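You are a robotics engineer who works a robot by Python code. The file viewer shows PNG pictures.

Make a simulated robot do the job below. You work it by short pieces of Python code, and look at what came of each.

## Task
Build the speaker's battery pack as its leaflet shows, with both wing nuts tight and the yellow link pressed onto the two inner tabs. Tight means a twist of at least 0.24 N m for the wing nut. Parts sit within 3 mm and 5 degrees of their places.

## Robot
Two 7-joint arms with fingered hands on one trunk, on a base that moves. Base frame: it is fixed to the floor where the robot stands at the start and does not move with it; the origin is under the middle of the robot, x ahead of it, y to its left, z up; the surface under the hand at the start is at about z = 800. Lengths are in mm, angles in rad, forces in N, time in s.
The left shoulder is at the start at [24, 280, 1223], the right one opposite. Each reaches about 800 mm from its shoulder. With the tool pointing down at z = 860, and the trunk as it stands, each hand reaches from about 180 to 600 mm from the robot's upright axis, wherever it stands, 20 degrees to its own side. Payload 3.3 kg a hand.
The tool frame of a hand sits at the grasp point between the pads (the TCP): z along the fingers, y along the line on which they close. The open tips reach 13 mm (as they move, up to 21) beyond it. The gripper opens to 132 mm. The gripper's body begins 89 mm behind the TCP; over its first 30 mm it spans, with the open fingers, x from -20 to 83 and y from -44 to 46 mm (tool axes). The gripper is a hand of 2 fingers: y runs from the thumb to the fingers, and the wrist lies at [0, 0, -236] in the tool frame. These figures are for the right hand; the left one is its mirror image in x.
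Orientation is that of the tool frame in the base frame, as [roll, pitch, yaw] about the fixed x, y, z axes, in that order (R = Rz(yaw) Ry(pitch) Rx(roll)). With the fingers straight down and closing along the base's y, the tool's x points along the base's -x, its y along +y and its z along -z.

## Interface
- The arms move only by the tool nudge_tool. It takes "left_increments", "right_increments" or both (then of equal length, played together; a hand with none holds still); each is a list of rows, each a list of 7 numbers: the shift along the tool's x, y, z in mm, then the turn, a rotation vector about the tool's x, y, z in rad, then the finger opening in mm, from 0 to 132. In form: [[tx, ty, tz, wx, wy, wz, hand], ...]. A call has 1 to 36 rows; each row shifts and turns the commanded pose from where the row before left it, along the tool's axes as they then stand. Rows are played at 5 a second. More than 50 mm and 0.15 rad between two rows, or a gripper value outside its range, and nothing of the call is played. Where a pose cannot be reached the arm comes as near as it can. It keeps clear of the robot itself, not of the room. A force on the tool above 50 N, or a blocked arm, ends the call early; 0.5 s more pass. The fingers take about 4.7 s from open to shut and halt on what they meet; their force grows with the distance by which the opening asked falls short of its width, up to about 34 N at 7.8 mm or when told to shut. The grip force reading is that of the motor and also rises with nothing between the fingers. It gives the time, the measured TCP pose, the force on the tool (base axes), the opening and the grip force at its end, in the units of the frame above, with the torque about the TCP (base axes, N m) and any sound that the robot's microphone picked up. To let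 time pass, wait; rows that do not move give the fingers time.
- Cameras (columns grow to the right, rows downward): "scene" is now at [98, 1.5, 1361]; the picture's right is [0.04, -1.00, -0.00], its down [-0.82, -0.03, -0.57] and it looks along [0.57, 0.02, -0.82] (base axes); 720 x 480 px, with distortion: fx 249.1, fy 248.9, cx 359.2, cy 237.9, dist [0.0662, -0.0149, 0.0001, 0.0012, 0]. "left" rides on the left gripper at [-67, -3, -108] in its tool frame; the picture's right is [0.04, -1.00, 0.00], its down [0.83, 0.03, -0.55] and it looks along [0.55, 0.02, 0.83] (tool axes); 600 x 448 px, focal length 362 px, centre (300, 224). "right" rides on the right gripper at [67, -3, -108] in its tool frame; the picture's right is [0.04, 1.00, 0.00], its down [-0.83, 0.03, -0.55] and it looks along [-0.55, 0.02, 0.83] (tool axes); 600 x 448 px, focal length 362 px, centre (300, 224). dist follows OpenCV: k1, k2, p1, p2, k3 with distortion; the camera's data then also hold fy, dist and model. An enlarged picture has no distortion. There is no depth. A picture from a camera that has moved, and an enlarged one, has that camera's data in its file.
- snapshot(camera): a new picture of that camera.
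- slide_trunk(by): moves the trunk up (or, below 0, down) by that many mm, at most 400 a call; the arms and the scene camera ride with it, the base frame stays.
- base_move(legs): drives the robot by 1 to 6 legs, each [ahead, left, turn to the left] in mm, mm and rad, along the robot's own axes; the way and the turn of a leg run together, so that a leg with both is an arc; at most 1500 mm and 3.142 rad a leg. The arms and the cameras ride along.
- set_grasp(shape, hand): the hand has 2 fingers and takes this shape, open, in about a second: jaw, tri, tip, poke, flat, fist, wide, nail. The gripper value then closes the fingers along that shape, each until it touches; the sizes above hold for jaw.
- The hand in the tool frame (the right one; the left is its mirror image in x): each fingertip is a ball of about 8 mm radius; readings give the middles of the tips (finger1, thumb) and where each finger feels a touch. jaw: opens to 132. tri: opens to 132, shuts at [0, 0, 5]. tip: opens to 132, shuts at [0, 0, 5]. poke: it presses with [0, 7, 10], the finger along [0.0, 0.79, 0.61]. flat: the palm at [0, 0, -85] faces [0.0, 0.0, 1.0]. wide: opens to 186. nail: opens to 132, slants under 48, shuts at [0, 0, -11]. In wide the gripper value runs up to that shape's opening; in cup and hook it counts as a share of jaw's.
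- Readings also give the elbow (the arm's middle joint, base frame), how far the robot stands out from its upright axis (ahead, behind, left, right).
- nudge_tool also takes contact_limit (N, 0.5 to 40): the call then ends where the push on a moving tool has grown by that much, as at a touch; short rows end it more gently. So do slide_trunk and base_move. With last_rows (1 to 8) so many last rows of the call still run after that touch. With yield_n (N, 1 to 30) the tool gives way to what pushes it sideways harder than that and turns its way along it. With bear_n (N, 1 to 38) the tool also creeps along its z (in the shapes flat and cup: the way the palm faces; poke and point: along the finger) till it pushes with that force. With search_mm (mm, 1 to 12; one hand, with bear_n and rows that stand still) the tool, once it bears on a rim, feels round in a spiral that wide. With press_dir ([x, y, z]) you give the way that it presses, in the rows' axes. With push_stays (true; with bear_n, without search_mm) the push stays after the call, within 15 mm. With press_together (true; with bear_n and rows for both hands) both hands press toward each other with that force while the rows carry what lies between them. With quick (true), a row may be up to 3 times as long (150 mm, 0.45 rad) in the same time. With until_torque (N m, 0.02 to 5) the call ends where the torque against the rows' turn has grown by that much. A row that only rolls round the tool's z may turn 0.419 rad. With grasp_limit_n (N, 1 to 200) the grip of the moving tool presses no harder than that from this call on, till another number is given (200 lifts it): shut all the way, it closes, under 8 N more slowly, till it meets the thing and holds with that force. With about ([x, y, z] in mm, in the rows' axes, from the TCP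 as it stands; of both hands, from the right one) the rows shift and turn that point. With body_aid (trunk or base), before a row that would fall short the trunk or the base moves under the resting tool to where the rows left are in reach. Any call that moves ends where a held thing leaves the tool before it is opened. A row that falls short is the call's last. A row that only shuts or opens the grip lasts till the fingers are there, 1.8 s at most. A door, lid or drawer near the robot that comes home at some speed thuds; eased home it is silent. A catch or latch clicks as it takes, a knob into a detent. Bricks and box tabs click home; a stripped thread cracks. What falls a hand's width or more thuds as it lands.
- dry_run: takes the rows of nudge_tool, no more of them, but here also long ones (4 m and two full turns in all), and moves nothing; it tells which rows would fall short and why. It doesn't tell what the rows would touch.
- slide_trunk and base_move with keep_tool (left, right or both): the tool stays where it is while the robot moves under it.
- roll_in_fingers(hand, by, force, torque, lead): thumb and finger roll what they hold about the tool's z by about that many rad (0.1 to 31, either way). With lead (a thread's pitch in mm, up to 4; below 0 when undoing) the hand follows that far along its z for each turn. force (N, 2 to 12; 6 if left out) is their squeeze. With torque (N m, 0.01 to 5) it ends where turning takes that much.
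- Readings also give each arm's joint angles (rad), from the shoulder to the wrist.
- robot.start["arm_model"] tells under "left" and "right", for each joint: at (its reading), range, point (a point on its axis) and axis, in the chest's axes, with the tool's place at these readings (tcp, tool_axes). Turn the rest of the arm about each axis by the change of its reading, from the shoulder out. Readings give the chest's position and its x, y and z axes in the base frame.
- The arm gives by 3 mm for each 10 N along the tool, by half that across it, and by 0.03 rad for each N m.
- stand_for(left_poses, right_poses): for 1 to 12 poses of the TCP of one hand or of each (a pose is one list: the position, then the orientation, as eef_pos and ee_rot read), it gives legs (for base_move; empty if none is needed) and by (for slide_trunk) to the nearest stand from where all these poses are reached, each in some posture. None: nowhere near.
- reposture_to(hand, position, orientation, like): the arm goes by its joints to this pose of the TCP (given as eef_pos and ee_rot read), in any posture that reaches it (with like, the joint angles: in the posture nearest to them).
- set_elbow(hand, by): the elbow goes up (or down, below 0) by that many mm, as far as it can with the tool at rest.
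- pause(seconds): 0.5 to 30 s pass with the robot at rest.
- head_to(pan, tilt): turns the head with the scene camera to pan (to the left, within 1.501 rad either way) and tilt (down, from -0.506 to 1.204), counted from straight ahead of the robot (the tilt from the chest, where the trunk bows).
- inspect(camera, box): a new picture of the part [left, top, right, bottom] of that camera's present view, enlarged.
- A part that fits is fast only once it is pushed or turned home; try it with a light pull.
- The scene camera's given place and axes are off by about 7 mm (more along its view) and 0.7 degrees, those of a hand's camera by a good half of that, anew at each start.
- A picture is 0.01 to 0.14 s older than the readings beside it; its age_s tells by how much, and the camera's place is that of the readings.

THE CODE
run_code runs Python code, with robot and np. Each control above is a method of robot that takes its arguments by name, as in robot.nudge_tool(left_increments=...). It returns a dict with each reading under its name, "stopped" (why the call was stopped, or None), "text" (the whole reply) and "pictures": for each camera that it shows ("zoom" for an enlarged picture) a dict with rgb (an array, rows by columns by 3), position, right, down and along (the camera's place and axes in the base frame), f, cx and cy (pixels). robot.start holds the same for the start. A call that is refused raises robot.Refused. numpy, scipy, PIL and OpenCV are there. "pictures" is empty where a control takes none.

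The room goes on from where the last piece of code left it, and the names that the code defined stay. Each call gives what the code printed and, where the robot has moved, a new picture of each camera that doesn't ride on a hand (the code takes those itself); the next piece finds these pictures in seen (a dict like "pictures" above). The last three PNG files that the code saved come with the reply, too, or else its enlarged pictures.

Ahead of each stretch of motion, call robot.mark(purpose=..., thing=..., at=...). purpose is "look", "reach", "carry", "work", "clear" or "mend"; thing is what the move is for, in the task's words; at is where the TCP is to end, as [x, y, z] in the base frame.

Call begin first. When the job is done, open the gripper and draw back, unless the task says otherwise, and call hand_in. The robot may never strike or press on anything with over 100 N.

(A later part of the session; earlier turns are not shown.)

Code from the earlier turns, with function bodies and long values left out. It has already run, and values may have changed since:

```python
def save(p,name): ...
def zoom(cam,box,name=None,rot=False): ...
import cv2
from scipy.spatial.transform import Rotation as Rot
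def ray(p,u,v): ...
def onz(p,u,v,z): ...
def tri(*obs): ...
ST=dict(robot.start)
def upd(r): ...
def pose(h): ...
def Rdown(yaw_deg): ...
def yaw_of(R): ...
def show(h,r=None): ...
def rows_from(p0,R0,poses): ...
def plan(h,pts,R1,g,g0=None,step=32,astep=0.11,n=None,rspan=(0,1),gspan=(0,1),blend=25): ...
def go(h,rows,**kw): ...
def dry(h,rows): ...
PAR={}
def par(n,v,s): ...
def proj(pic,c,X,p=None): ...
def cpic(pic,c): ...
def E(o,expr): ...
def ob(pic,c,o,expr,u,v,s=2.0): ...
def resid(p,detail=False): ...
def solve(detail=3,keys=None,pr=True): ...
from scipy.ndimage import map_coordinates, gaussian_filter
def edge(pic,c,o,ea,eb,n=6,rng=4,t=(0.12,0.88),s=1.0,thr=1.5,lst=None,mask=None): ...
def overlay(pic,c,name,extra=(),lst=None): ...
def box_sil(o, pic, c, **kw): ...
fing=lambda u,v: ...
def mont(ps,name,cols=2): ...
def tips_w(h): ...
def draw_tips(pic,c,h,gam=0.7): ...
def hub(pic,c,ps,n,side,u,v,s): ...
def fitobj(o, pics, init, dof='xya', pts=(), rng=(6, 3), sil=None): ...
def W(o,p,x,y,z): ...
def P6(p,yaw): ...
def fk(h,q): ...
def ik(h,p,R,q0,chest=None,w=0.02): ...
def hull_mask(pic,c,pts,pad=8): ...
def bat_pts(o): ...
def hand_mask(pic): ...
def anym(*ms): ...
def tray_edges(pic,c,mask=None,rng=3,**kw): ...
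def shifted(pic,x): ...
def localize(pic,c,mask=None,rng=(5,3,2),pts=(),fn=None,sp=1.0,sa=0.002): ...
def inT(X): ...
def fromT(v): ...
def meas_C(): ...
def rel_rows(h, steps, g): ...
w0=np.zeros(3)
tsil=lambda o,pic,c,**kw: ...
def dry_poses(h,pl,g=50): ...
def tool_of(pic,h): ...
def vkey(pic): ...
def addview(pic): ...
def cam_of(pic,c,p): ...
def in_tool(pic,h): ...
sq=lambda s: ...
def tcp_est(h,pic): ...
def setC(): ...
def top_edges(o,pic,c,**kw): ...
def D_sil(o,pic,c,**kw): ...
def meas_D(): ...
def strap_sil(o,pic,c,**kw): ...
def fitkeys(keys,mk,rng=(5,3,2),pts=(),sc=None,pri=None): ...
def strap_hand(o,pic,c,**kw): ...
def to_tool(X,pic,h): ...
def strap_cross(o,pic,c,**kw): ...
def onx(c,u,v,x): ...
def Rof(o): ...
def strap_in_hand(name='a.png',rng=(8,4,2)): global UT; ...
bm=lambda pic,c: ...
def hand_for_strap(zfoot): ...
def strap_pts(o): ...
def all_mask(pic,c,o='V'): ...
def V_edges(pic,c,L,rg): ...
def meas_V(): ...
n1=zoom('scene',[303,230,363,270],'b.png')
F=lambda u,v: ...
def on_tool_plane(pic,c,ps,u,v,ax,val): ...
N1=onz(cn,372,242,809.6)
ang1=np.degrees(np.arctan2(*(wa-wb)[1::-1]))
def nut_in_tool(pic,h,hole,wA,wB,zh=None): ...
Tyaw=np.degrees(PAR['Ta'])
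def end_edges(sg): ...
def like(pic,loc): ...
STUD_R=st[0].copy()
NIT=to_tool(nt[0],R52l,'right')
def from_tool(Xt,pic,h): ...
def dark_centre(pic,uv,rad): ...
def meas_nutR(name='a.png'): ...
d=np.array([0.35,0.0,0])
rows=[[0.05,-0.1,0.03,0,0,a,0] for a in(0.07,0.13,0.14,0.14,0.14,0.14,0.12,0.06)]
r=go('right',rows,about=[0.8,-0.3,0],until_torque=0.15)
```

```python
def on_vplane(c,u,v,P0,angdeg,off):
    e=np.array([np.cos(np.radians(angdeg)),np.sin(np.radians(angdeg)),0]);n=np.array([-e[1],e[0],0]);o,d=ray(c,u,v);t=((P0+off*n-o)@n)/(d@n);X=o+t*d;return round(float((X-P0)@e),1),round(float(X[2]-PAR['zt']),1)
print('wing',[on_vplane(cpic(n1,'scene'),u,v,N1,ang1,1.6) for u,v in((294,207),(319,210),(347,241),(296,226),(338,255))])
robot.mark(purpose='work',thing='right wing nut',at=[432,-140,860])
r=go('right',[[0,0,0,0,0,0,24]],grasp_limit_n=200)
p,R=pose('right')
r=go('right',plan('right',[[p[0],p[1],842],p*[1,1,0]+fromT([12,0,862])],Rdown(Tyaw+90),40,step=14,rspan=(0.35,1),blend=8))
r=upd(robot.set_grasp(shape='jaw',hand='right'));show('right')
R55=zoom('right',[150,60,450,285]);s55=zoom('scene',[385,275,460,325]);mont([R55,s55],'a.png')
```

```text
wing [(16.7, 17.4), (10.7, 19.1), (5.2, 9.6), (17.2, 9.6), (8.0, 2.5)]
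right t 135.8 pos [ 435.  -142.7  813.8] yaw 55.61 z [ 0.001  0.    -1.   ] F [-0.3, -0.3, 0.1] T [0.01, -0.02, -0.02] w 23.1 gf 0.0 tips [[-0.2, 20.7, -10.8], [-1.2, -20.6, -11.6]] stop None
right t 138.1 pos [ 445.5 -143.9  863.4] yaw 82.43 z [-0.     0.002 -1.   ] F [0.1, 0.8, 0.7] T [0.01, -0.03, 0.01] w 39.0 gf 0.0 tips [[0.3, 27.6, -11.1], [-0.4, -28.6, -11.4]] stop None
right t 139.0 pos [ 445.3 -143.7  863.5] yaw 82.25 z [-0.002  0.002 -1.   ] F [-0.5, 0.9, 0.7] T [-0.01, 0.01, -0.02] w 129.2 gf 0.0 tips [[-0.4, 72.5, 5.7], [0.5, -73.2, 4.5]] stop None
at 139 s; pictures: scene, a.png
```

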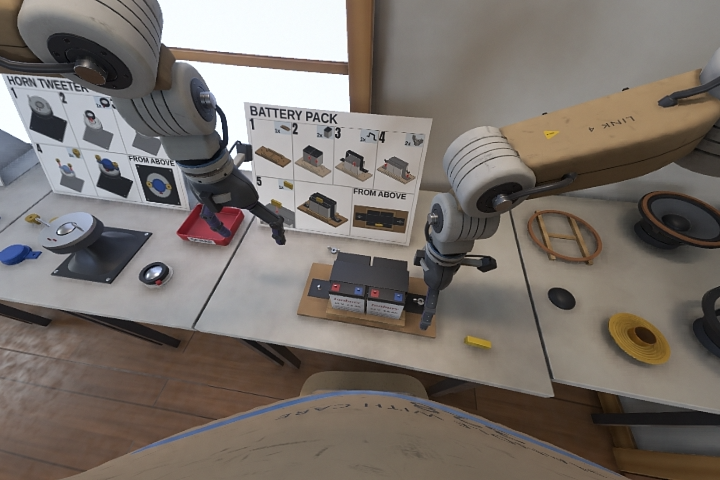

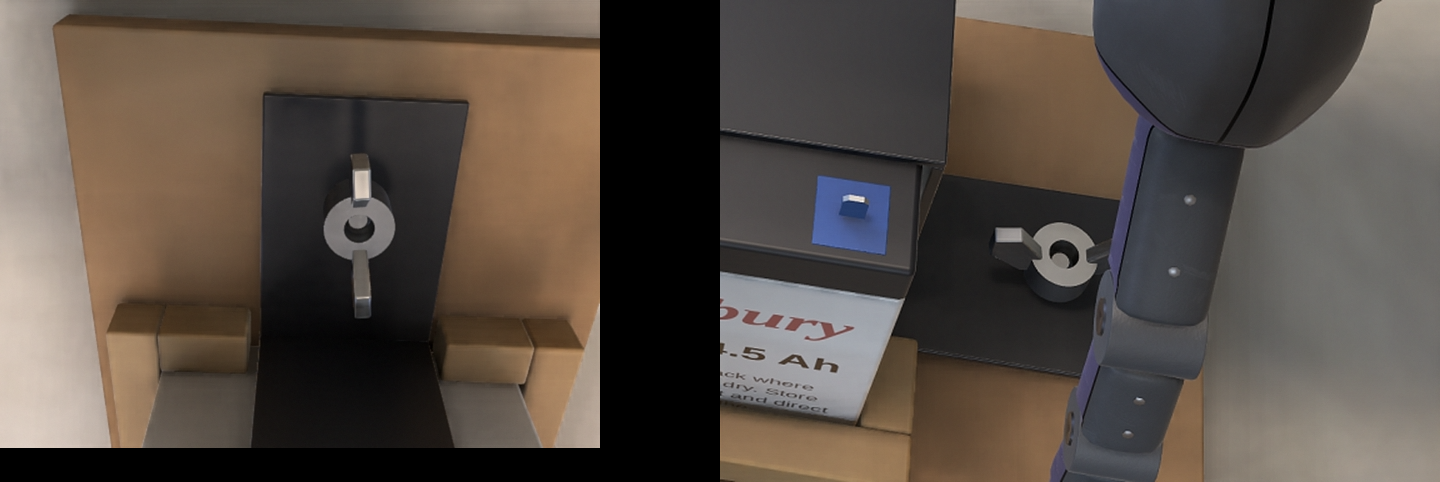

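```python
def tip_goal(h,stud,th,rad,z,R,tip):
    return np.array([stud[0],stud[1],z])+fromT([rad*np.cos(np.radians(th)),rad*np.sin(np.radians(th)),0])-R.apply(tip)
R1=Rdown(Tyaw+90);tg=tip_goal('right',STUD_R,180,21,831.5,R1,[0,58.3,5]);print(tg)
robot.mark(purpose='work',thing='right wing nut',at=list(map(float,tg)))
rows=plan('right',[tg+[-6,1,6],tg],R1,100,step=7,blend=6);dry('right',rows);print(len(rows))
dry_poses('right',[(tip_goal('right',STUD_R,t,17,828,R1,[0,58.3,5]),R1) for t in(180,90,0,-90,-180)])
r=go('right',rows,contact_limit=4)
R56=zoom('right',[280,90,560,300]);s56=zoom('scene',[385,275,460,325]);mont([R56,s56],'a.png')
p=tcp_est('right',R56);print('tip',Rot.from_euler('z',-PAR['Ta']).apply(p+pose('right')[1].apply(ST['right_fingertips'][0])-STUD_R))
```

```text
[ 469.184 -145.867  836.5  ]
every row is in reach
right fingertips at the last pose, as now bent (base frame): [[397.0, -135.0, 830.0], [542.0, -154.0, 831.0]]
8
every row is in reach
right fingertips at the last pose, as now bent (base frame): [[401.0, -136.0, 827.0], [546.0, -155.0, 827.0]]
right t 141.1 pos [ 469.  -145.6  835.2] yaw 82.25 z [-0.002  0.002 -1.   ] F [-0.5, -1.0, -0.7] T [-0.01, 0.01, 0.0] w 96.5 gf 0.0 tips [[0.5, 57.5, 5.0], [0.3, -57.9, 4.1]] stop None
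tip [-20.428  -0.145   7.221]
at 141 s; pictures: scene, a.png
```

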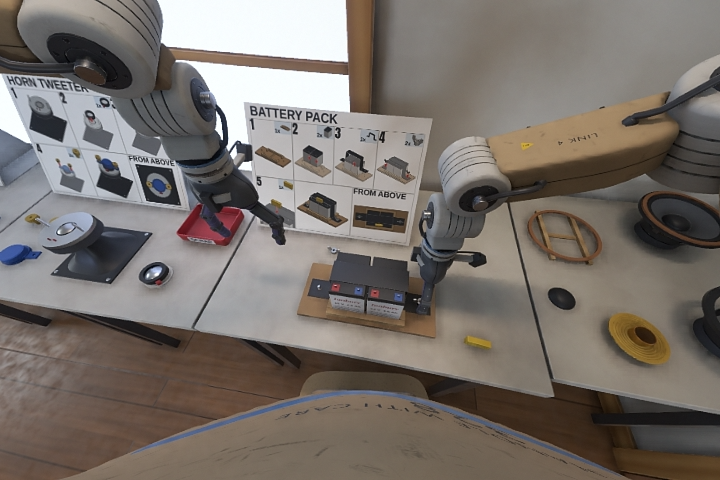

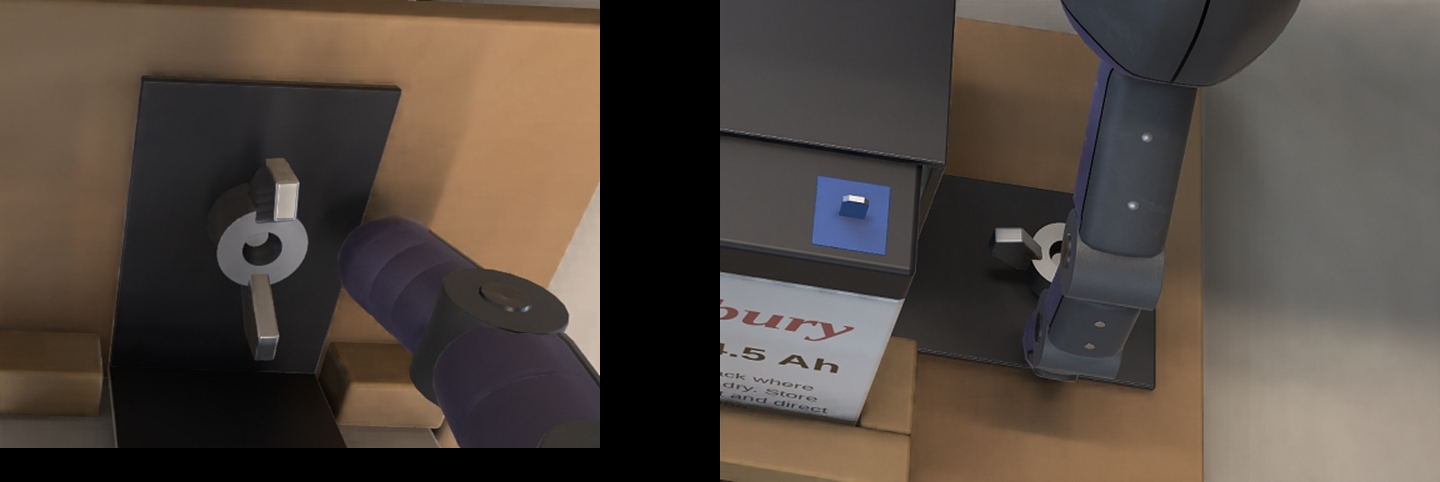

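```python
def tip_rel(h,stud,i=0,pic=None):
    pic=pic or robot.snapshot(camera=h)['pictures'][h]
    v=Rot.from_euler('z',-PAR['Ta']).apply(tcp_est(h,pic)+pose(h)[1].apply(ST[h+'_fingertips'][i])-stud)
    print('tip',v,'r %.1f th %.1f'%(np.hypot(*v[:2]),np.degrees(np.arctan2(v[1],v[0]))));return v
def circle_rows(h,v0,deg,g,rad=17,dz=None,step=20):
    n=int(np.ceil(deg/step));th0=np.arctan2(v0[1],v0[0]);r0=np.hypot(*v0[:2]);dz=-1.25*deg/360 if dz is None else dz;st=[]
    for i in range(1,n+1):
        th=th0-np.radians(deg)*i/n;rr=r0+(rad-r0)*min(1,deg*i/n/40)
        st.append((fromT([rr*np.cos(th)-v0[0],rr*np.sin(th)-v0[1],dz*i/n]),w0))
    return rel_rows(h,st,g)
def extra(r): print([l for l in r['text'].split('\n') if not l.startswith(('left_','right_','chest','t:','trunk','robot','stands','head')) and 'joints allow' not in l])
v=tip_rel('right',STUD_R)
r=go('right',circle_rows('right',v,360,100,dz=-1.0),contact_limit=7);extra(r);print(r.get('right_touch'))
R57=zoom('right',[280,90,560,300]);s57=zoom('scene',[385,275,460,325]);mont([R57,s57],'a.png');v=tip_rel('right',STUD_R)
```

```text
tip [-20.428  -0.145   7.221] r 20.4 th -179.6
right t 145.9 pos [ 470.5 -146.   836.2] yaw 82.54 z [-0.001  0.001 -1.   ] F [-1.8, -0.4, 0.4] T [0.01, -0.01, 0.01] w 103.8 gf 0.0 tips [[0.5, 62.4, 4.4], [0.3, -57.9, 4.1]] stop None
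[]
[[0.7, 56.6, 3.1], None]
tip [-24.34   -0.016   8.037] r 24.3 th -180.0
at 146 s; pictures: scene, a.png
```

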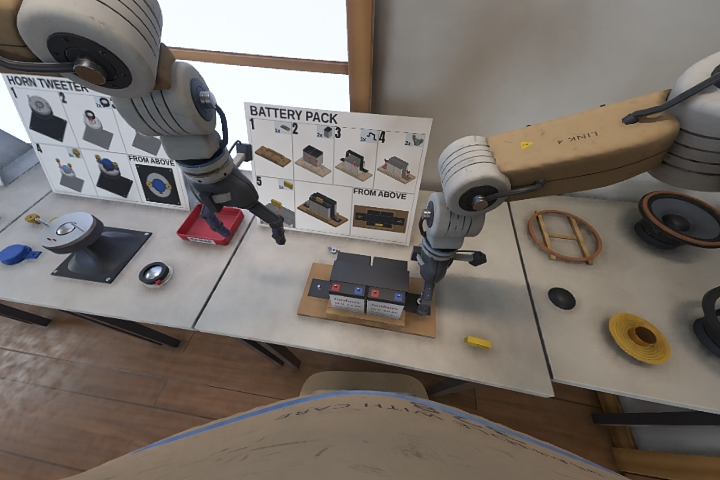

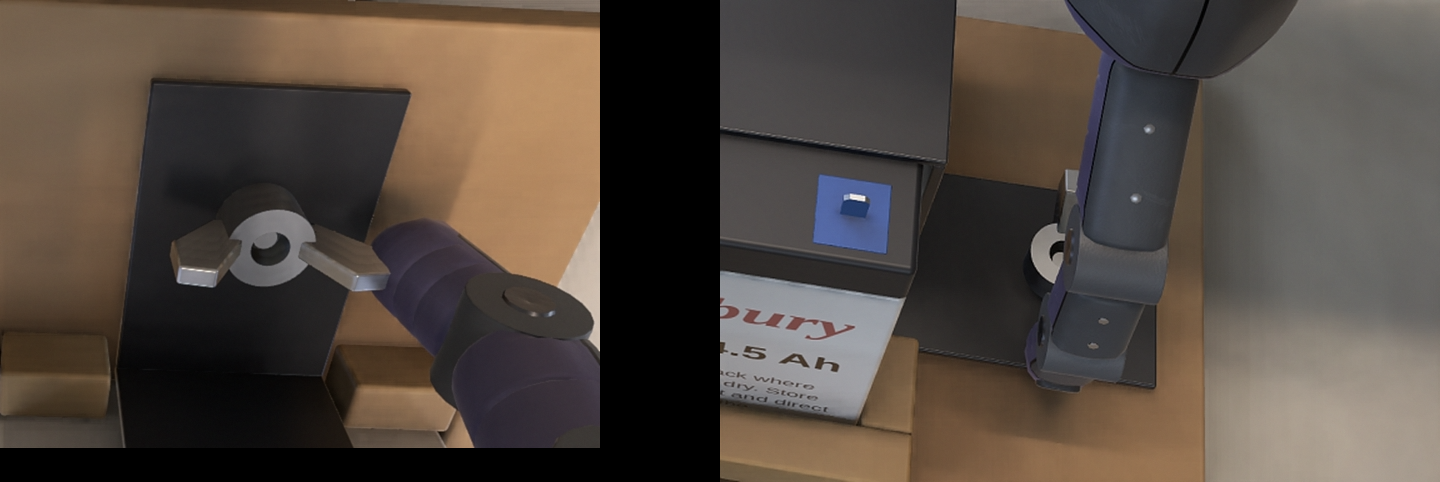

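```python
def wind_rows(h,v0,ths,g,rad=16.3,c=4.0,dz=-1.0):
    st=[]
    for i,t in enumerate(ths):
        th=np.radians(t);q=[rad*np.cos(th)-c*np.cos(th+np.radians(55)),rad*np.sin(th)]
        st.append((fromT([q[0]-v0[0],q[1]-v0[1],dz*(i+1)/len(ths)]),w0))
    return st
def nominal_tip(h,stud,tip):
    pic=robot.snapshot(camera=h)['pictures'][h]
    return Rot.from_euler('z',-PAR['Ta']).apply(tcp_est(h,pic)+pose(h)[1].apply(tip)-stud)
v0=nominal_tip('right',STUD_R,[0.3,58,5]);print(v0)
st=[(fromT([-1,-6,-0.5]),w0),(fromT([2,-11.5,-1.2]),w0),(fromT([7,-12,-1.6]),w0)]
r=go('right',rel_rows('right',st,100),contact_limit=7);print(r.get('right_touch'));v=tip_rel('right',STUD_R)
R58=zoom('right',[280,90,560,300])
v0=nominal_tip('right',STUD_R,[0.3,58,5]);print(v0)
if ST['right_fingertips'][0][1]<60.5:
    r=go('right',rel_rows('right',wind_rows('right',v0,np.arange(210,89,-20),100,dz=-0.4),100),contact_limit=7);extra(r);print(r.get('right_touch'));v=tip_rel('right',STUD_R)
mont([R58,zoom('right',[280,90,560,300])],'a.png')
```

```text
[-19.942   0.199   7.43 ]
right t 147.1 pos [ 478.2 -159.   833.6] yaw 82.54 z [-0.001  0.001 -1.   ] F [-0.1, -0.8, -0.1] T [-0.01, -0.02, 0.02] w 96.9 gf 0.1 tips [[0.1, 56.0, 4.5], [0.3, -57.9, 4.1]] stop None
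[[-6.1, 52.1, 5.8], None]
tip [ -8.797 -11.332   5.877] r 14.3 th -127.8
[-10.798 -11.538   5.38 ]
right t 149.2 pos [ 495.  -132.1  831.7] yaw 82.54 z [-0.001  0.001 -1.   ] F [-2.6, 0.2, 0.5] T [-0.01, -0.01, -0.01] w 101.8 gf 0.0 tips [[0.0, 58.2, 4.8], [0.3, -57.9, 4.1]] stop None
[]
[[2.8, 53.7, 5.3], None]
tip [ 2.169 17.672  3.981] r 17.8 th 83.0
at 149 s; pictures: scene, a.png
```

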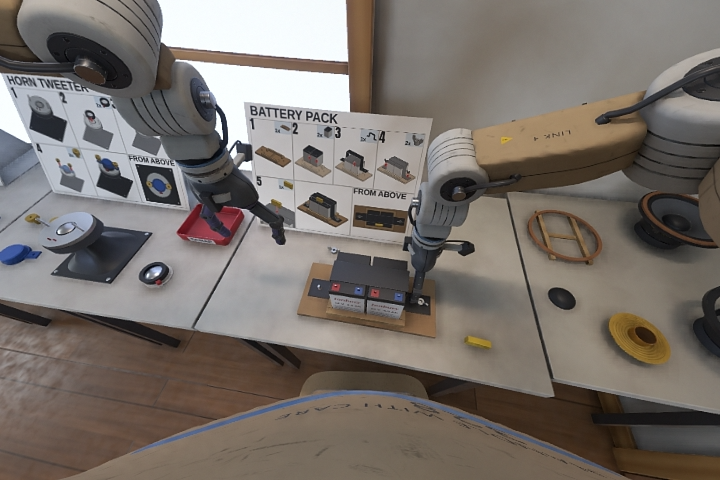

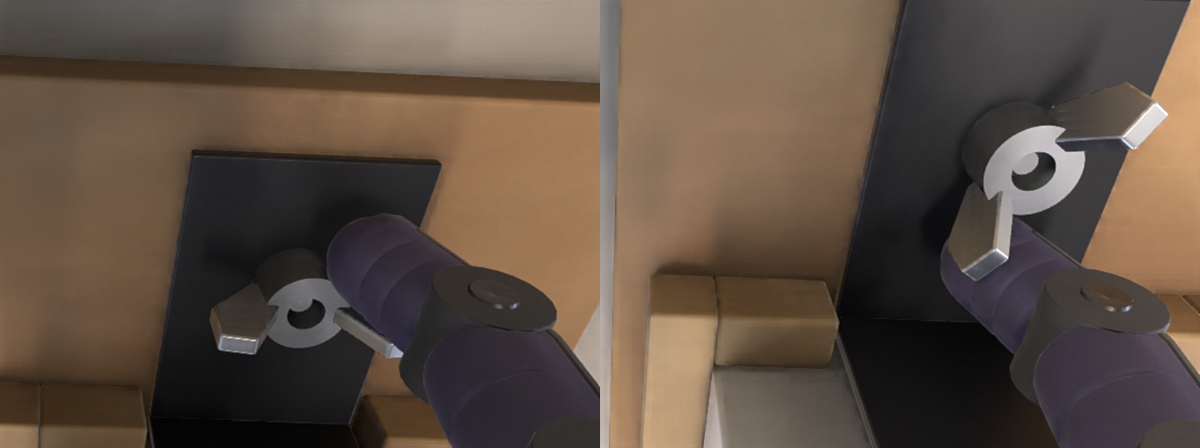

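```python
v0=nominal_tip('right',STUD_R,[0.3,57,5]);print(v0)
r=go('right',rel_rows('right',wind_rows('right',v0,np.arange(70,-271,-20),100,rad=16,c=3.2,dz=0.3),100),contact_limit=8);extra(r);print(r.get('right_touch'));v=tip_rel('right',STUD_R)
R59=zoom('right',[280,90,560,300]);s59=zoom('scene',[385,275,460,325]);mont([R59,s59],'a.png')
```

```text
[ 3.377 17.327  3.779]
right t 154.1 pos [ 493.6 -132.4  832.1] yaw 82.54 z [-0.001  0.001 -1.   ] F [-2.1, 0.9, 0.4] T [0.0, 0.01, -0.01] w 100.3 gf 0.1 tips [[0.9, 58.3, 5.4], [0.3, -57.9, 4.1]] stop None
[]
[[4.5, 53.2, 5.1], None]
tip [ 1.171 15.592  3.58 ] r 15.6 th 85.7
at 154 s; pictures: scene, a.png
```

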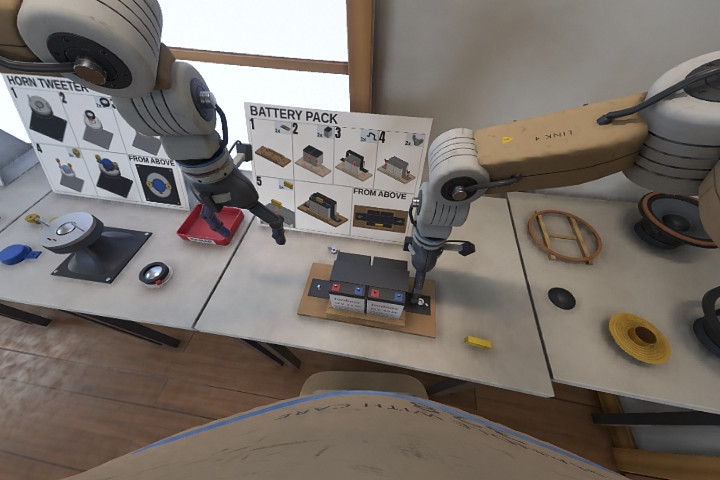

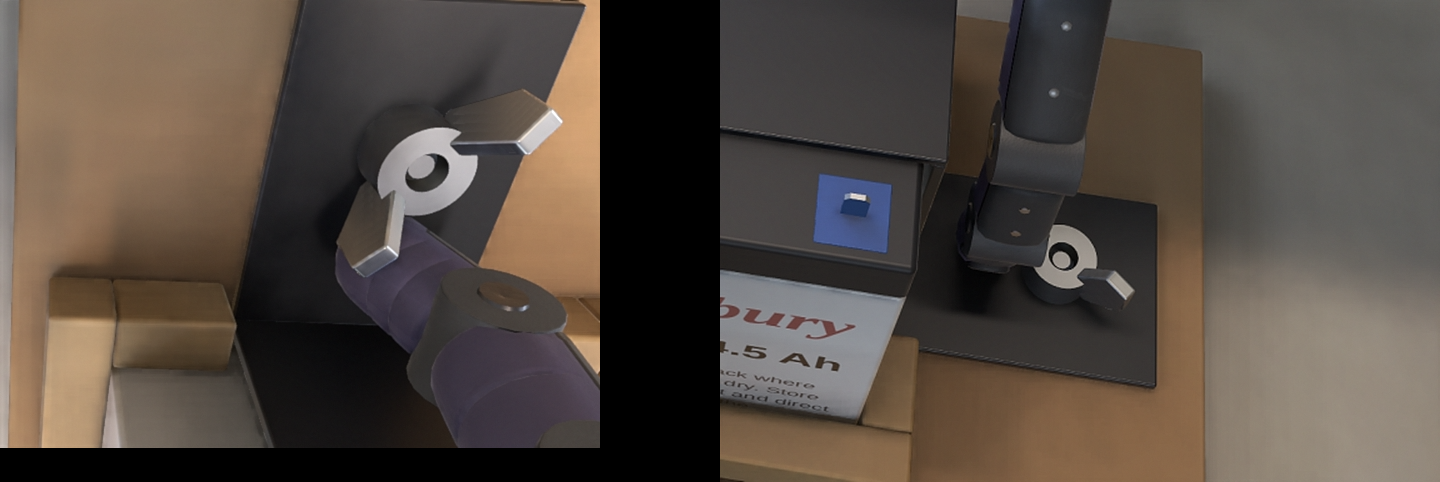

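```python
v0=nominal_tip('right',STUD_R,[0.3,57,5]);print(v0);v0[:2]=(v0[:2]+[2.6,16])/2
r=go('right',rel_rows('right',wind_rows('right',v0,np.arange(70,-271,-20),100,rad=16,c=3.2,dz=-0.3),100),contact_limit=8);extra(r);print(r.get('right_touch'));v=tip_rel('right',STUD_R)
R60=zoom('right',[280,90,560,300]);s60=zoom('scene',[385,275,460,325]);mont([R60,s60],'a.png')
```

```text
[ 2.463 16.245  3.979]
right t 158.7 pos [ 493.1 -133.4  833.1] yaw 82.54 z [-0.003  0.003 -1.   ] F [-2.8, 0.7, 0.7] T [0.0, 0.07, -0.02] w 101.1 gf 0.1 tips [[0.3, 59.2, 5.1], [0.3, -57.9, 4.1]] stop None
[]
[[3.0, 52.2, 4.9], None]
tip [ 0.062 15.84   4.87 ] r 15.8 th 89.8
at 159 s; pictures: scene, a.png
```

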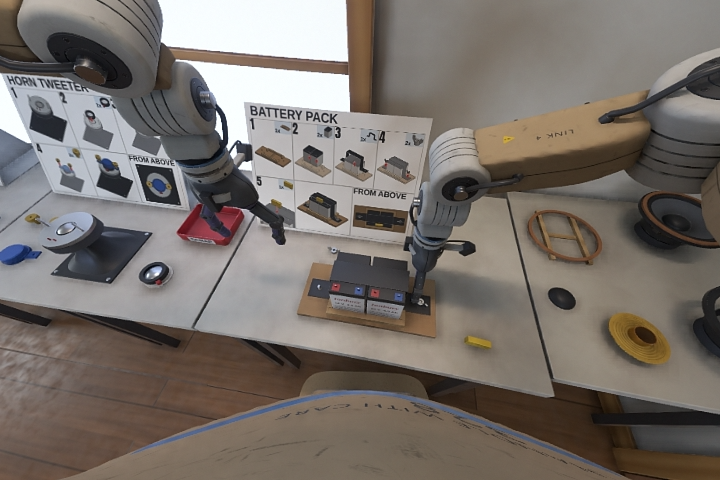

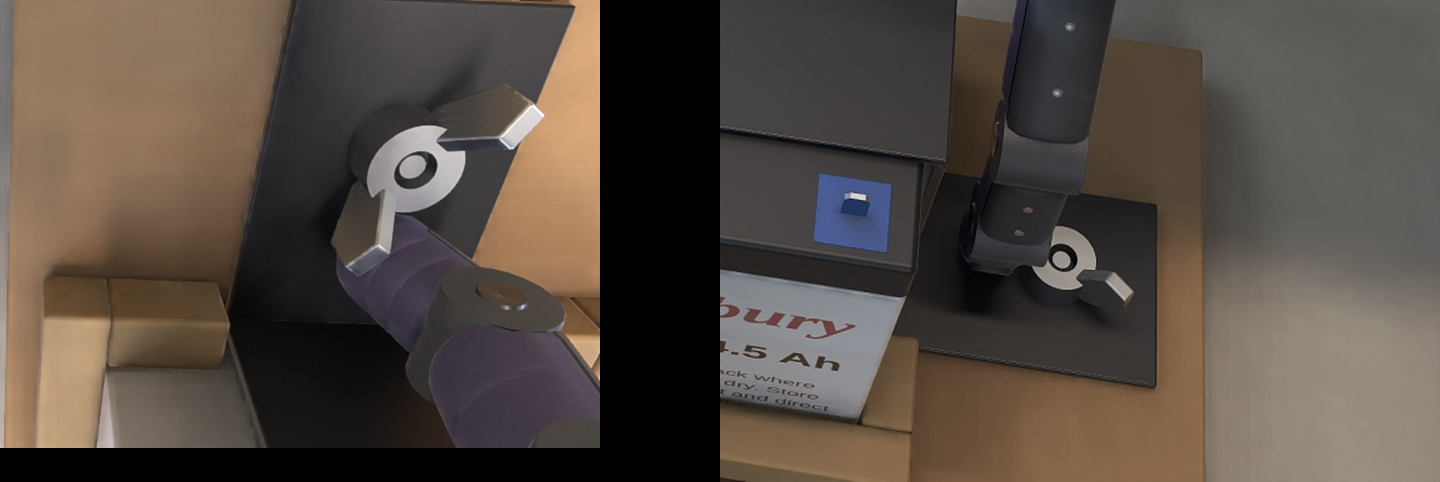

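```python
v0=nominal_tip('right',STUD_R,[0.3,57,5]);print(v0);v0[:2]=(v0[:2]+[2.6,16])/2
r=go('right',rel_rows('right',wind_rows('right',v0,np.arange(70,-271,-20),100,rad=16,c=3.2,dz=-1.2),100),contact_limit=8);extra(r);print(r.get('right_touch'));v=tip_rel('right',STUD_R)
R61=zoom('right',[280,90,560,300]);s61=zoom('scene',[385,275,460,325]);mont([R61,s61],'a.png')
```

```text
[ 1.899 15.546  4.812]
right t 163.4 pos [ 492.9 -134.5  829.9] yaw 82.77 z [-0.006  0.001 -1.   ] F [-5.3, -0.8, 0.2] T [0.01, 0.06, 0.09] w 104.1 gf 0.1 tips [[-0.4, 64.4, 4.7], [0.3, -57.9, 4.1]] stop None
[]
[[1.5, 57.9, 4.6], None]
tip [-5.408 15.472  2.471] r 16.4 th 109.3
at 163 s; pictures: scene, a.png
```

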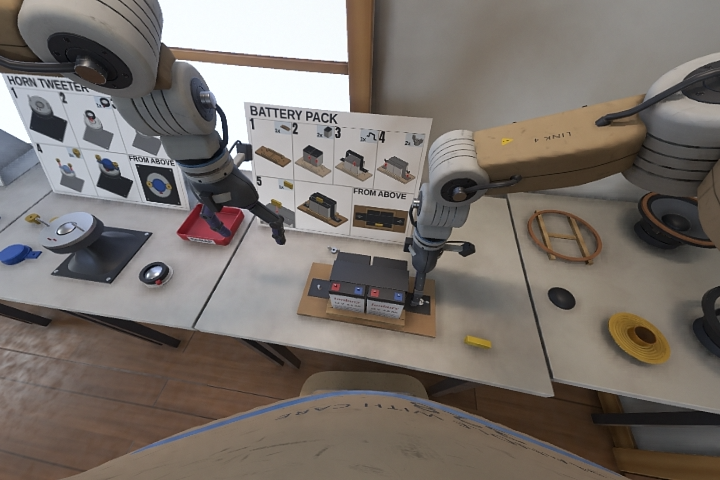

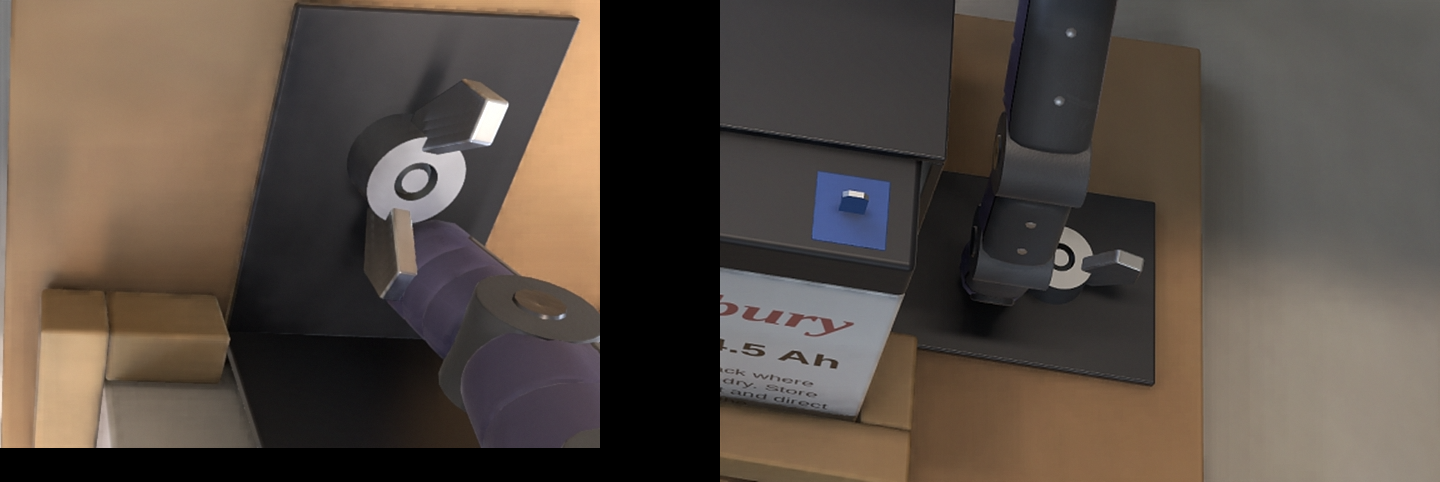

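```python
def refit_T(pr=True):
    s=zoom('scene',[290,240,445,345]);old=np.array([PAR['Tx'],PAR['Ty'],PAR['Ta']])
    rel={o:(inT([PAR[o+'x'],PAR[o+'y'],0]),PAR[o+'a']-PAR['Ta']) for o in 'CDV'}
    fitobj('T',[(s,'scene',all_mask(s,'scene'))],{},sil=tsil,rng=(6,3,2))
    for o,(q,a) in rel.items(): X=E('T',f'{q[0]},{q[1]},0')(PAR);PAR[o+'x'],PAR[o+'y'],PAR[o+'a']=X[0],X[1],a+PAR['Ta']
    global STUD_R,STUD_L
    STUD_R=E('T','0.15,-115.3,23.65')(PAR);STUD_L=E('T','0.1,115.3,23.65')(PAR);return s
WP=[(5.2,9.6),(10.7,19.1),(16.7,17.6),(17.2,9.6),(8,2.5)]
def wing_angle(pic,c,stud,zb,guess,wings=(0,180),name=None,span=30):
    im=gaussian_filter(np.sqrt(np.asarray(pic['rgb']).astype(float).mean(2)),1);gy,gx=np.gradient(im);best=[]
    def segs(a):
        S=[]
        for w in wings:
            t=np.radians(a+w)+PAR['Ta'];e=np.array([np.cos(t),np.sin(t),0]);n=np.array([-e[1],e[0],0]);B=np.array([stud[0],stud[1],zb])
            for sg in(-1.6,1.6):
                P=[B+e*q[0]+[0,0,q[1]]+sg*n for q in WP[:3]];S+=[(P[0],P[1]),(P[1],P[2])]
        return S
    sh=np.zeros(2)
    if c!='scene':
        ctr=proj(pic,c,[stud[0],stud[1],zb+9.7])[0];ring=proj(pic,c,np.array([[stud[0]+7.7*np.cos(t),stud[1]+7.7*np.sin(t),zb+9.7] for t in np.linspace(0,6.28,40)]))
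        sh=max(((np.hypot(*[map_coordinates(g,(ring+[du,dv]).T[::-1],order=1) for g in(gx,gy)]).clip(0,1).sum(),du,dv) for du in range(-12,13) for dv in range(-12,13)))[1:];sh=np.array(sh)
    for a in np.arange(guess-span,guess+span,0.5):
        sc=0
        for A,B in segs(a):
            q=proj(pic,c,np.linspace(A,B,8))+sh;d=q[-1]-q[0];d/=np.linalg.norm(d);sc+=np.abs(map_coordinates(gx,q.T[::-1],order=1)*-d[1]+map_coordinates(gy,q.T[::-1],order=1)*d[0]).clip(0,1.5).sum()
        best.append((sc,a))
    a=max(best)[1];print('wing angle',a,'shift',sh)
    out=np.ascontiguousarray(np.asarray(pic['rgb']).astype(np.uint8)).copy()
    for A,B in segs(a):
        q=(proj(pic,c,np.array([A,B]))+sh).round().astype(int);cv2.line(out,tuple(q[0].tolist()),tuple(q[1].tolist()),(0,255,0),1)
    return a,out
def nut_torque(h,stud,r):
    F=np.array(r.get(h+'_mean force',r[h+'_contact_force']));p,R=pose(h);p=tcp_est(h,robot.snapshot(camera=h)['pictures'][h])
    tt=[t for t in (r.get(h+'_touch') or []) if t is not None]
    t1=r[h+'_ft_torque'][2]+np.cross(p-stud,r[h+'_contact_force'])[2]/1000
    t2=np.cross(p+R.apply(tt[0])-stud,F)[2]/1000 if len(tt)==1 else None
    print('F tray',Rot.from_euler('z',-PAR['Ta']).apply(F),'torque about stud: wrench %.3f'%t1,'touch',t2)
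refit_T();wa,o1=wing_angle(R61,'right',STUD_R,814,76);nut_torque('right',STUD_R,r)
r=go('right',rel_rows('right',[(fromT([x,0,0.3]),w0) for x in(2,4.5,7,7,7)],100),contact_limit=10);extra(r);print(r.get('right_touch'))
refit_T();v=tip_rel('right',STUD_R);R62=zoom('right',[320,90,600,300]);wa,o2=wing_angle(R62,'right',STUD_R,814,wa-10);nut_torque('right',STUD_R,r);mont([o1,o2],'a.png')
```

```text
T {'x': 447.49, 'y': -26.59, 'a': np.float64(-7.63)} med 0.15 37
wing angle 79.5 shift [-1 10]
F tray [-5.147 -1.497  0.2  ] torque about stud: wrench 0.082 touch 0.0684406874597683
right t 164.9 pos [ 498.4 -132.2  830.1] yaw 82.48 z [-0.009  0.002 -1.   ] F [-10.1, 1.7, 1.5] T [0.0, 0.11, -0.07] w 104.7 gf 0.2 tips [[-0.1, 61.9, 5.6], [0.3, -57.9, 4.1]] stop None
[]
[[2.8, 56.5, 5.4], None]
T {'x': 447.58, 'y': -26.63, 'a': np.float64(-7.6)} med 0.11 38
tip [ 2.146 17.601  1.57 ] r 17.7 th 83.0
wing angle 53.0 shift [-3  2]
F tray [-9.843  0.956  0.17 ] torque about stud: wrench 0.132 touch 0.15200337106793216
at 165 s; pictures: scene, a.png
```

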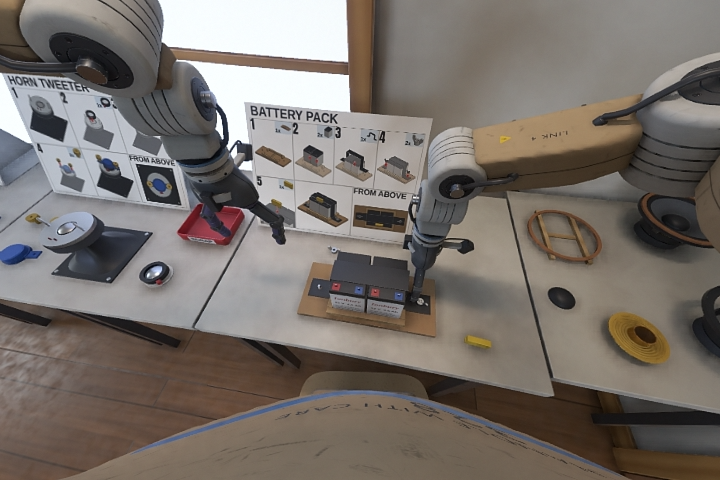

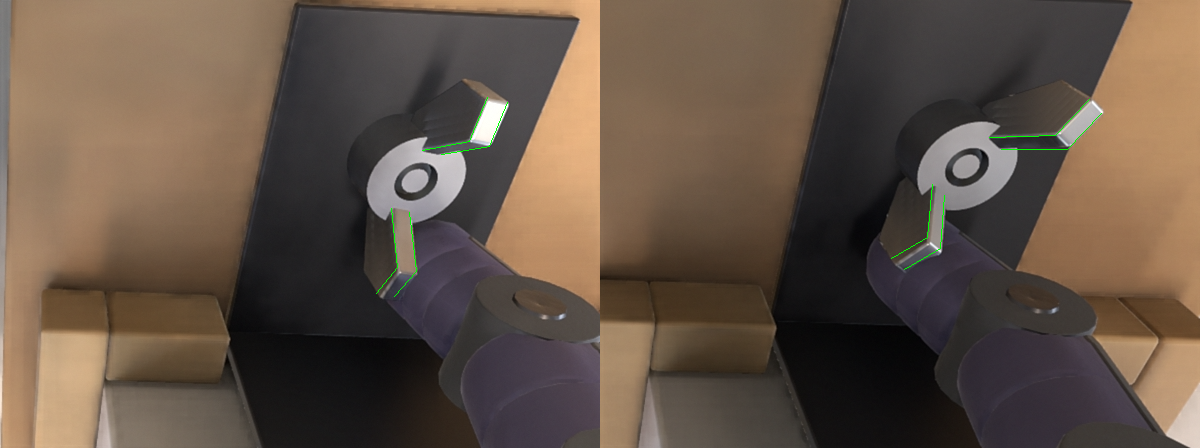

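```python
def push_to(h,v,th1,rad,g,dz=0,lim=18,n=None):
    th0=np.degrees(np.arctan2(v[1],v[0]));r0=np.hypot(*v[:2]);dth=(th0-th1)%360;n=n or max(2,int(np.ceil(dth/7)));st=[]
    for i in range(1,n+1):
        th=np.radians(th0-dth*i/n);rr=r0+(rad-r0)*i/n;st.append((fromT([rr*np.cos(th)-v[0],rr*np.sin(th)-v[1],dz*i/n]),w0))
    return go(h,rel_rows(h,st+[st[-1]]*3,g),contact_limit=lim)
r=push_to('right',v,48,15.8,100,dz=1.3);extra(r);print(r.get('right_touch'))
refit_T();v=tip_rel('right',STUD_R);R63=zoom('right',[320,90,600,300]);wa,o2=wing_angle(R63,'right',STUD_R,814,wa-28);nut_torque('right',STUD_R,r);mont([o2],'a.png',1)
```

```text
right t 167.3 pos [ 511.4 -141.5  832.6] yaw 82.37 z [ 0.002  0.002 -1.   ] F [4.7, -0.6, -0.4] T [-0.02, -0.02, 0.02] w 97.3 gf 0.0 tips [[0.2, 55.6, 4.8], [0.3, -57.9, 4.1]] stop None
[]
[[-2.8, 65.4, -2.1], None]
T {'x': 447.44, 'y': -26.52, 'a': np.float64(-7.65)} med 0.1 37
tip [23.336  9.89   3.902] r 25.3 th 23.0
wing angle 46.5 shift [-4  8]
F tray [ 2.695  0.221 -0.15 ] torque about stud: wrench -0.025 touch -0.03170414470114032
at 167 s; pictures: scene, a.png
```

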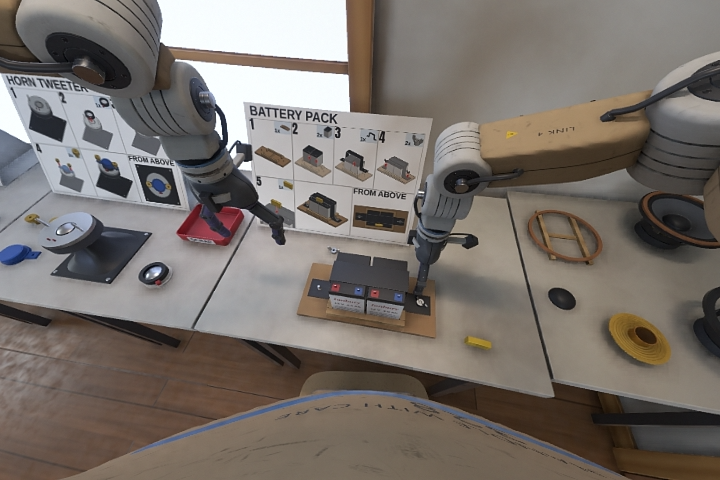

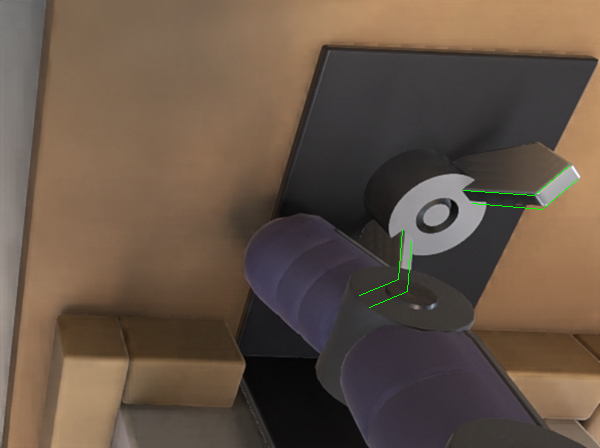

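```python
def tip_path(h,stud,pts,g):
    # pts: (tip xyz relative to stud in tray axes, yaw offset deg, tip in tool, opening)
    pic=robot.snapshot(camera=h)['pictures'][h];p0=tcp_est(h,pic);R0=pose(h)[1];out=[]
    for q,R,tip,gg in pts: out.append((stud+fromT(q)-R.apply(tip),R,gg))
    return rows_from(p0,R0,out)
RY=lambda a:Rdown(np.degrees(PAR['Ta'])+90+a)
ft=lambda g:[0,g/2+7.5,5]
pl=[((26.5,8,4),RY(0),ft(98),98),((27,2,4),RY(2),ft(94),92),((26,-5,4),RY(6),ft(89),86),((23,-11,3.5),RY(11),ft(84),80),((19,-15,3),RY(16),ft(78),75),((15,-17,3),RY(21),ft(73),69),((12,-18,2.5),RY(25),ft(67),64),((9,-18.5,2.5),RY(28),ft(62),58),((7,-18.5,2),RY(28),ft(56),53),((5,-18,2),RY(28),ft(51),47),((4,-17.5,2),RY(28),ft(45),42),((3,-17,1.6),RY(28),ft(40),38),((2.5,-16.5,1.4),RY(28),ft(38),38)]
rows=tip_path('right',STUD_R,pl,0);dry('right',rows)
robot.mark(purpose='mend',thing='right wing nut',at=list(map(float,STUD_R+fromT([26,-4,6]))))
r=go('right',rows,contact_limit=9);extra(r);print(r.get('right_touch'))
v=tip_rel('right',STUD_R);R64=zoom('right',[200,90,480,300]);s64=zoom('scene',[385,275,460,325]);mont([R64,s64],'a.png')
```

```text
every row is in reach
right fingertips at the last pose, as now bent (base frame): [[403.0, -168.0, 825.0], [510.0, -128.0, 825.0]]
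right t 171.0 pos [ 454.5 -149.5  828.9] yaw 110.27 z [-0.002 -0.005 -1.   ] F [-0.1, -0.3, -0.4] T [-0.01, 0.02, 0.01] w 37.9 gf 0.0 tips [[0.2, 25.7, 4.7], [-0.4, -27.0, 4.2]] stop None
[]
None
tip [  0.823 -16.768   1.591] r 16.8 th -87.2
at 171 s; pictures: scene, a.png
```

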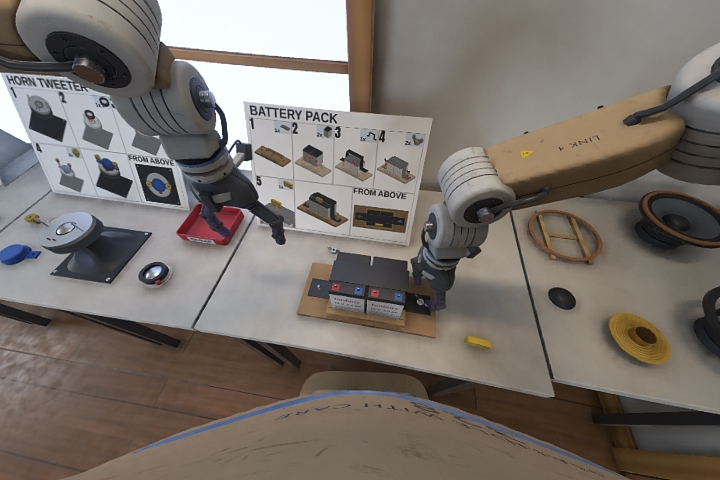

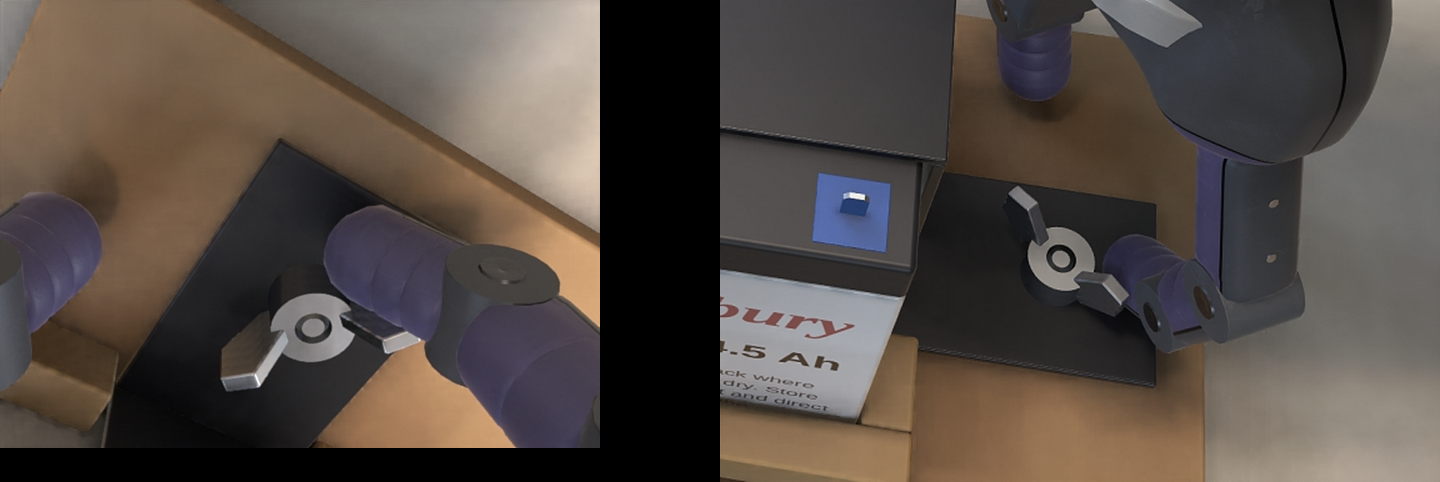

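```python
robot.mark(purpose='work',thing='right wing nut',at=list(map(float,STUD_R+fromT([14,3,6]))))
def push_pts(h,v,pts,g,lim=22,dz=0):
    st=[(fromT([x-v[0],y-v[1],dz]),w0) for x,y in pts];return go(h,rel_rows(h,st+[st[-1]]*3,g),contact_limit=lim)
def report(h,r,guess,i=0):
    extra(r);print(r.get(h+'_touch'));refit_T();stud=STUD_R if h=='right' else STUD_L
    v=tip_rel(h,stud,i);P_=zoom(h,[160,90,440,300]);wa,o2=wing_angle(P_,h,stud,814,guess);nut_torque(h,stud,r)
    s=zoom('scene',[385,275,460,325] if h=='right' else [282,262,357,312]);mont([o2,s],'a.png');return v,wa
r=push_pts('right',v,[(-1.2,-15),(-3.2,-13.3),(-4.6,-12),(-5.9,-10.9),(-7.1,-9.8),(-8.2,-8.7)],38,dz=-0.4)
v,wa=report('right',r,30)
```

```text
right t 173.0 pos [ 450.4 -145.4  828.9] yaw 110.96 z [ 0.002 -0.011 -1.   ] F [8.7, -11.9, 0.2] T [0.05, 0.01, 0.41] w 36.6 gf 0.1 tips [[-0.1, 25.1, 5.0], [-0.4, -27.0, 4.2]] stop None
[]
[[-5.0, 31.4, -1.6], None]
T {'x': 447.27, 'y': -26.33, 'a': np.float64(-7.69)} med 0.05 31
tip [ -3.272 -14.646   0.753] r 15.0 th -102.6
wing angle 46.5 shift [1 1]
F tray [  9.248 -11.092   0.   ] torque about stud: wrench 0.237 touch 0.2469404782805059
at 173 s; pictures: scene, a.png
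```

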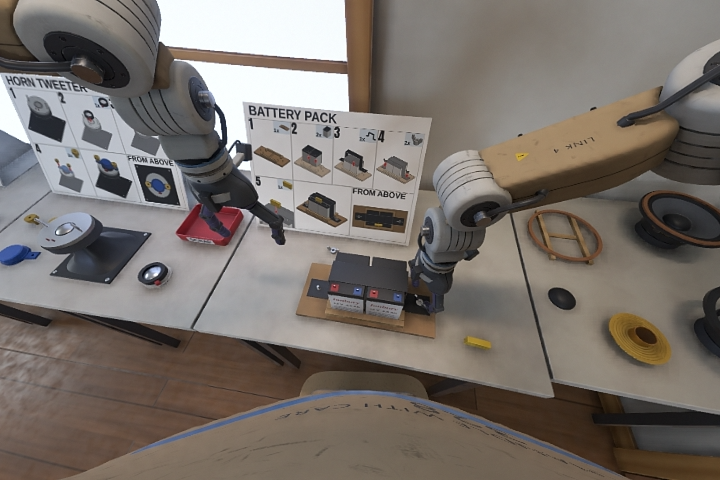

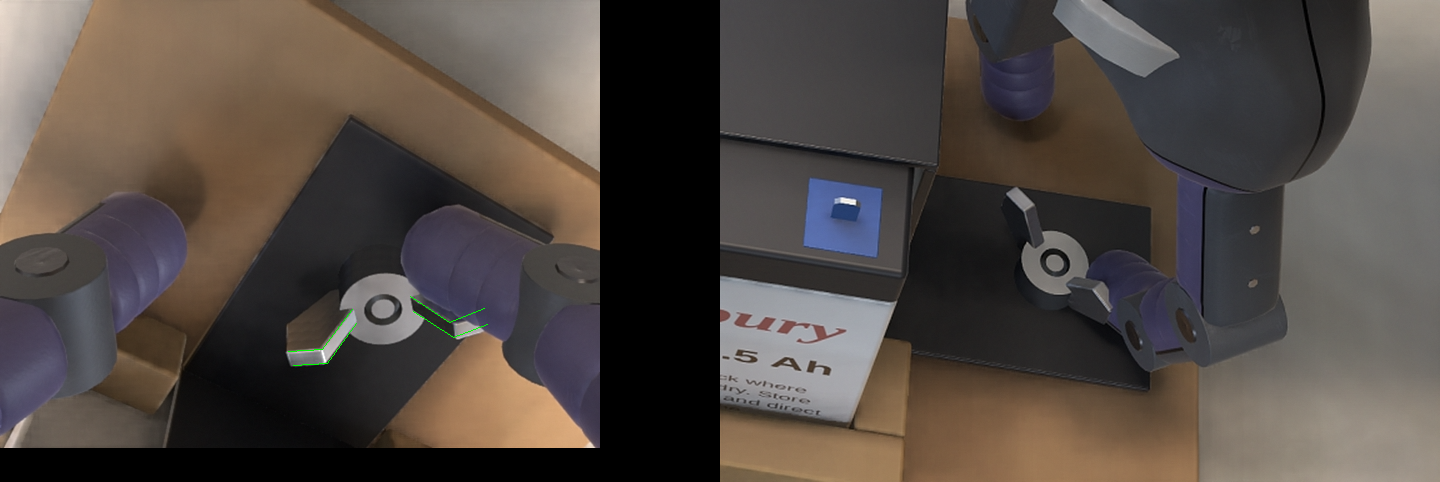

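```python
def wa_scene(h,guess,wings=(0,),span=12):
    stud=STUD_R if h=='right' else STUD_L
    s=zoom('scene',[397,287,442,317] if h=='right' else [297,272,342,302]);a,o=wing_angle(s,'scene',stud,814,guess,wings=wings,span=span);return a,o
wing_angle(s64,'scene',STUD_R+[0.2,-0.2,0],814,47,wings=(0,),span=12)
a0,o0=wa_scene('right',45)
u=np.array([np.cos(np.radians(130)),np.sin(np.radians(130))])
r=push_pts('right',[0,0],[u*t for t in(1,2,3,4)],38)
v,wa=report('right',r,40);a1,o1=wa_scene('right',40);mont([o0,o1],'b.png')
```

```text
wing angle 48.0 shift [0. 0.]
wing angle 43.5 shift [0. 0.]
right t 174.8 pos [ 450.2 -143.   829.3] yaw 111.19 z [ 0.005 -0.013 -1.   ] F [9.1, -14.4, -0.7] T [0.07, -0.01, 0.57] w 38.6 gf 0.0 tips [[-0.1, 27.3, 5.3], [-0.4, -27.0, 4.2]] stop None
[]
[[-5.2, 32.2, -0.8], None]
T {'x': 447.14, 'y': -26.25, 'a': np.float64(-7.74)} med 0.11 32
tip [ -5.919 -12.578   0.879] r 13.9 th -115.2
wing angle 39.0 shift [-3 10]
F tray [ 12.291 -13.145  -0.57 ] torque about stud: wrench 0.329 touch 0.2950370392946369
wing angle 36.0 shift [0. 0.]
at 175 s; pictures: scene, a.png, b.png
```

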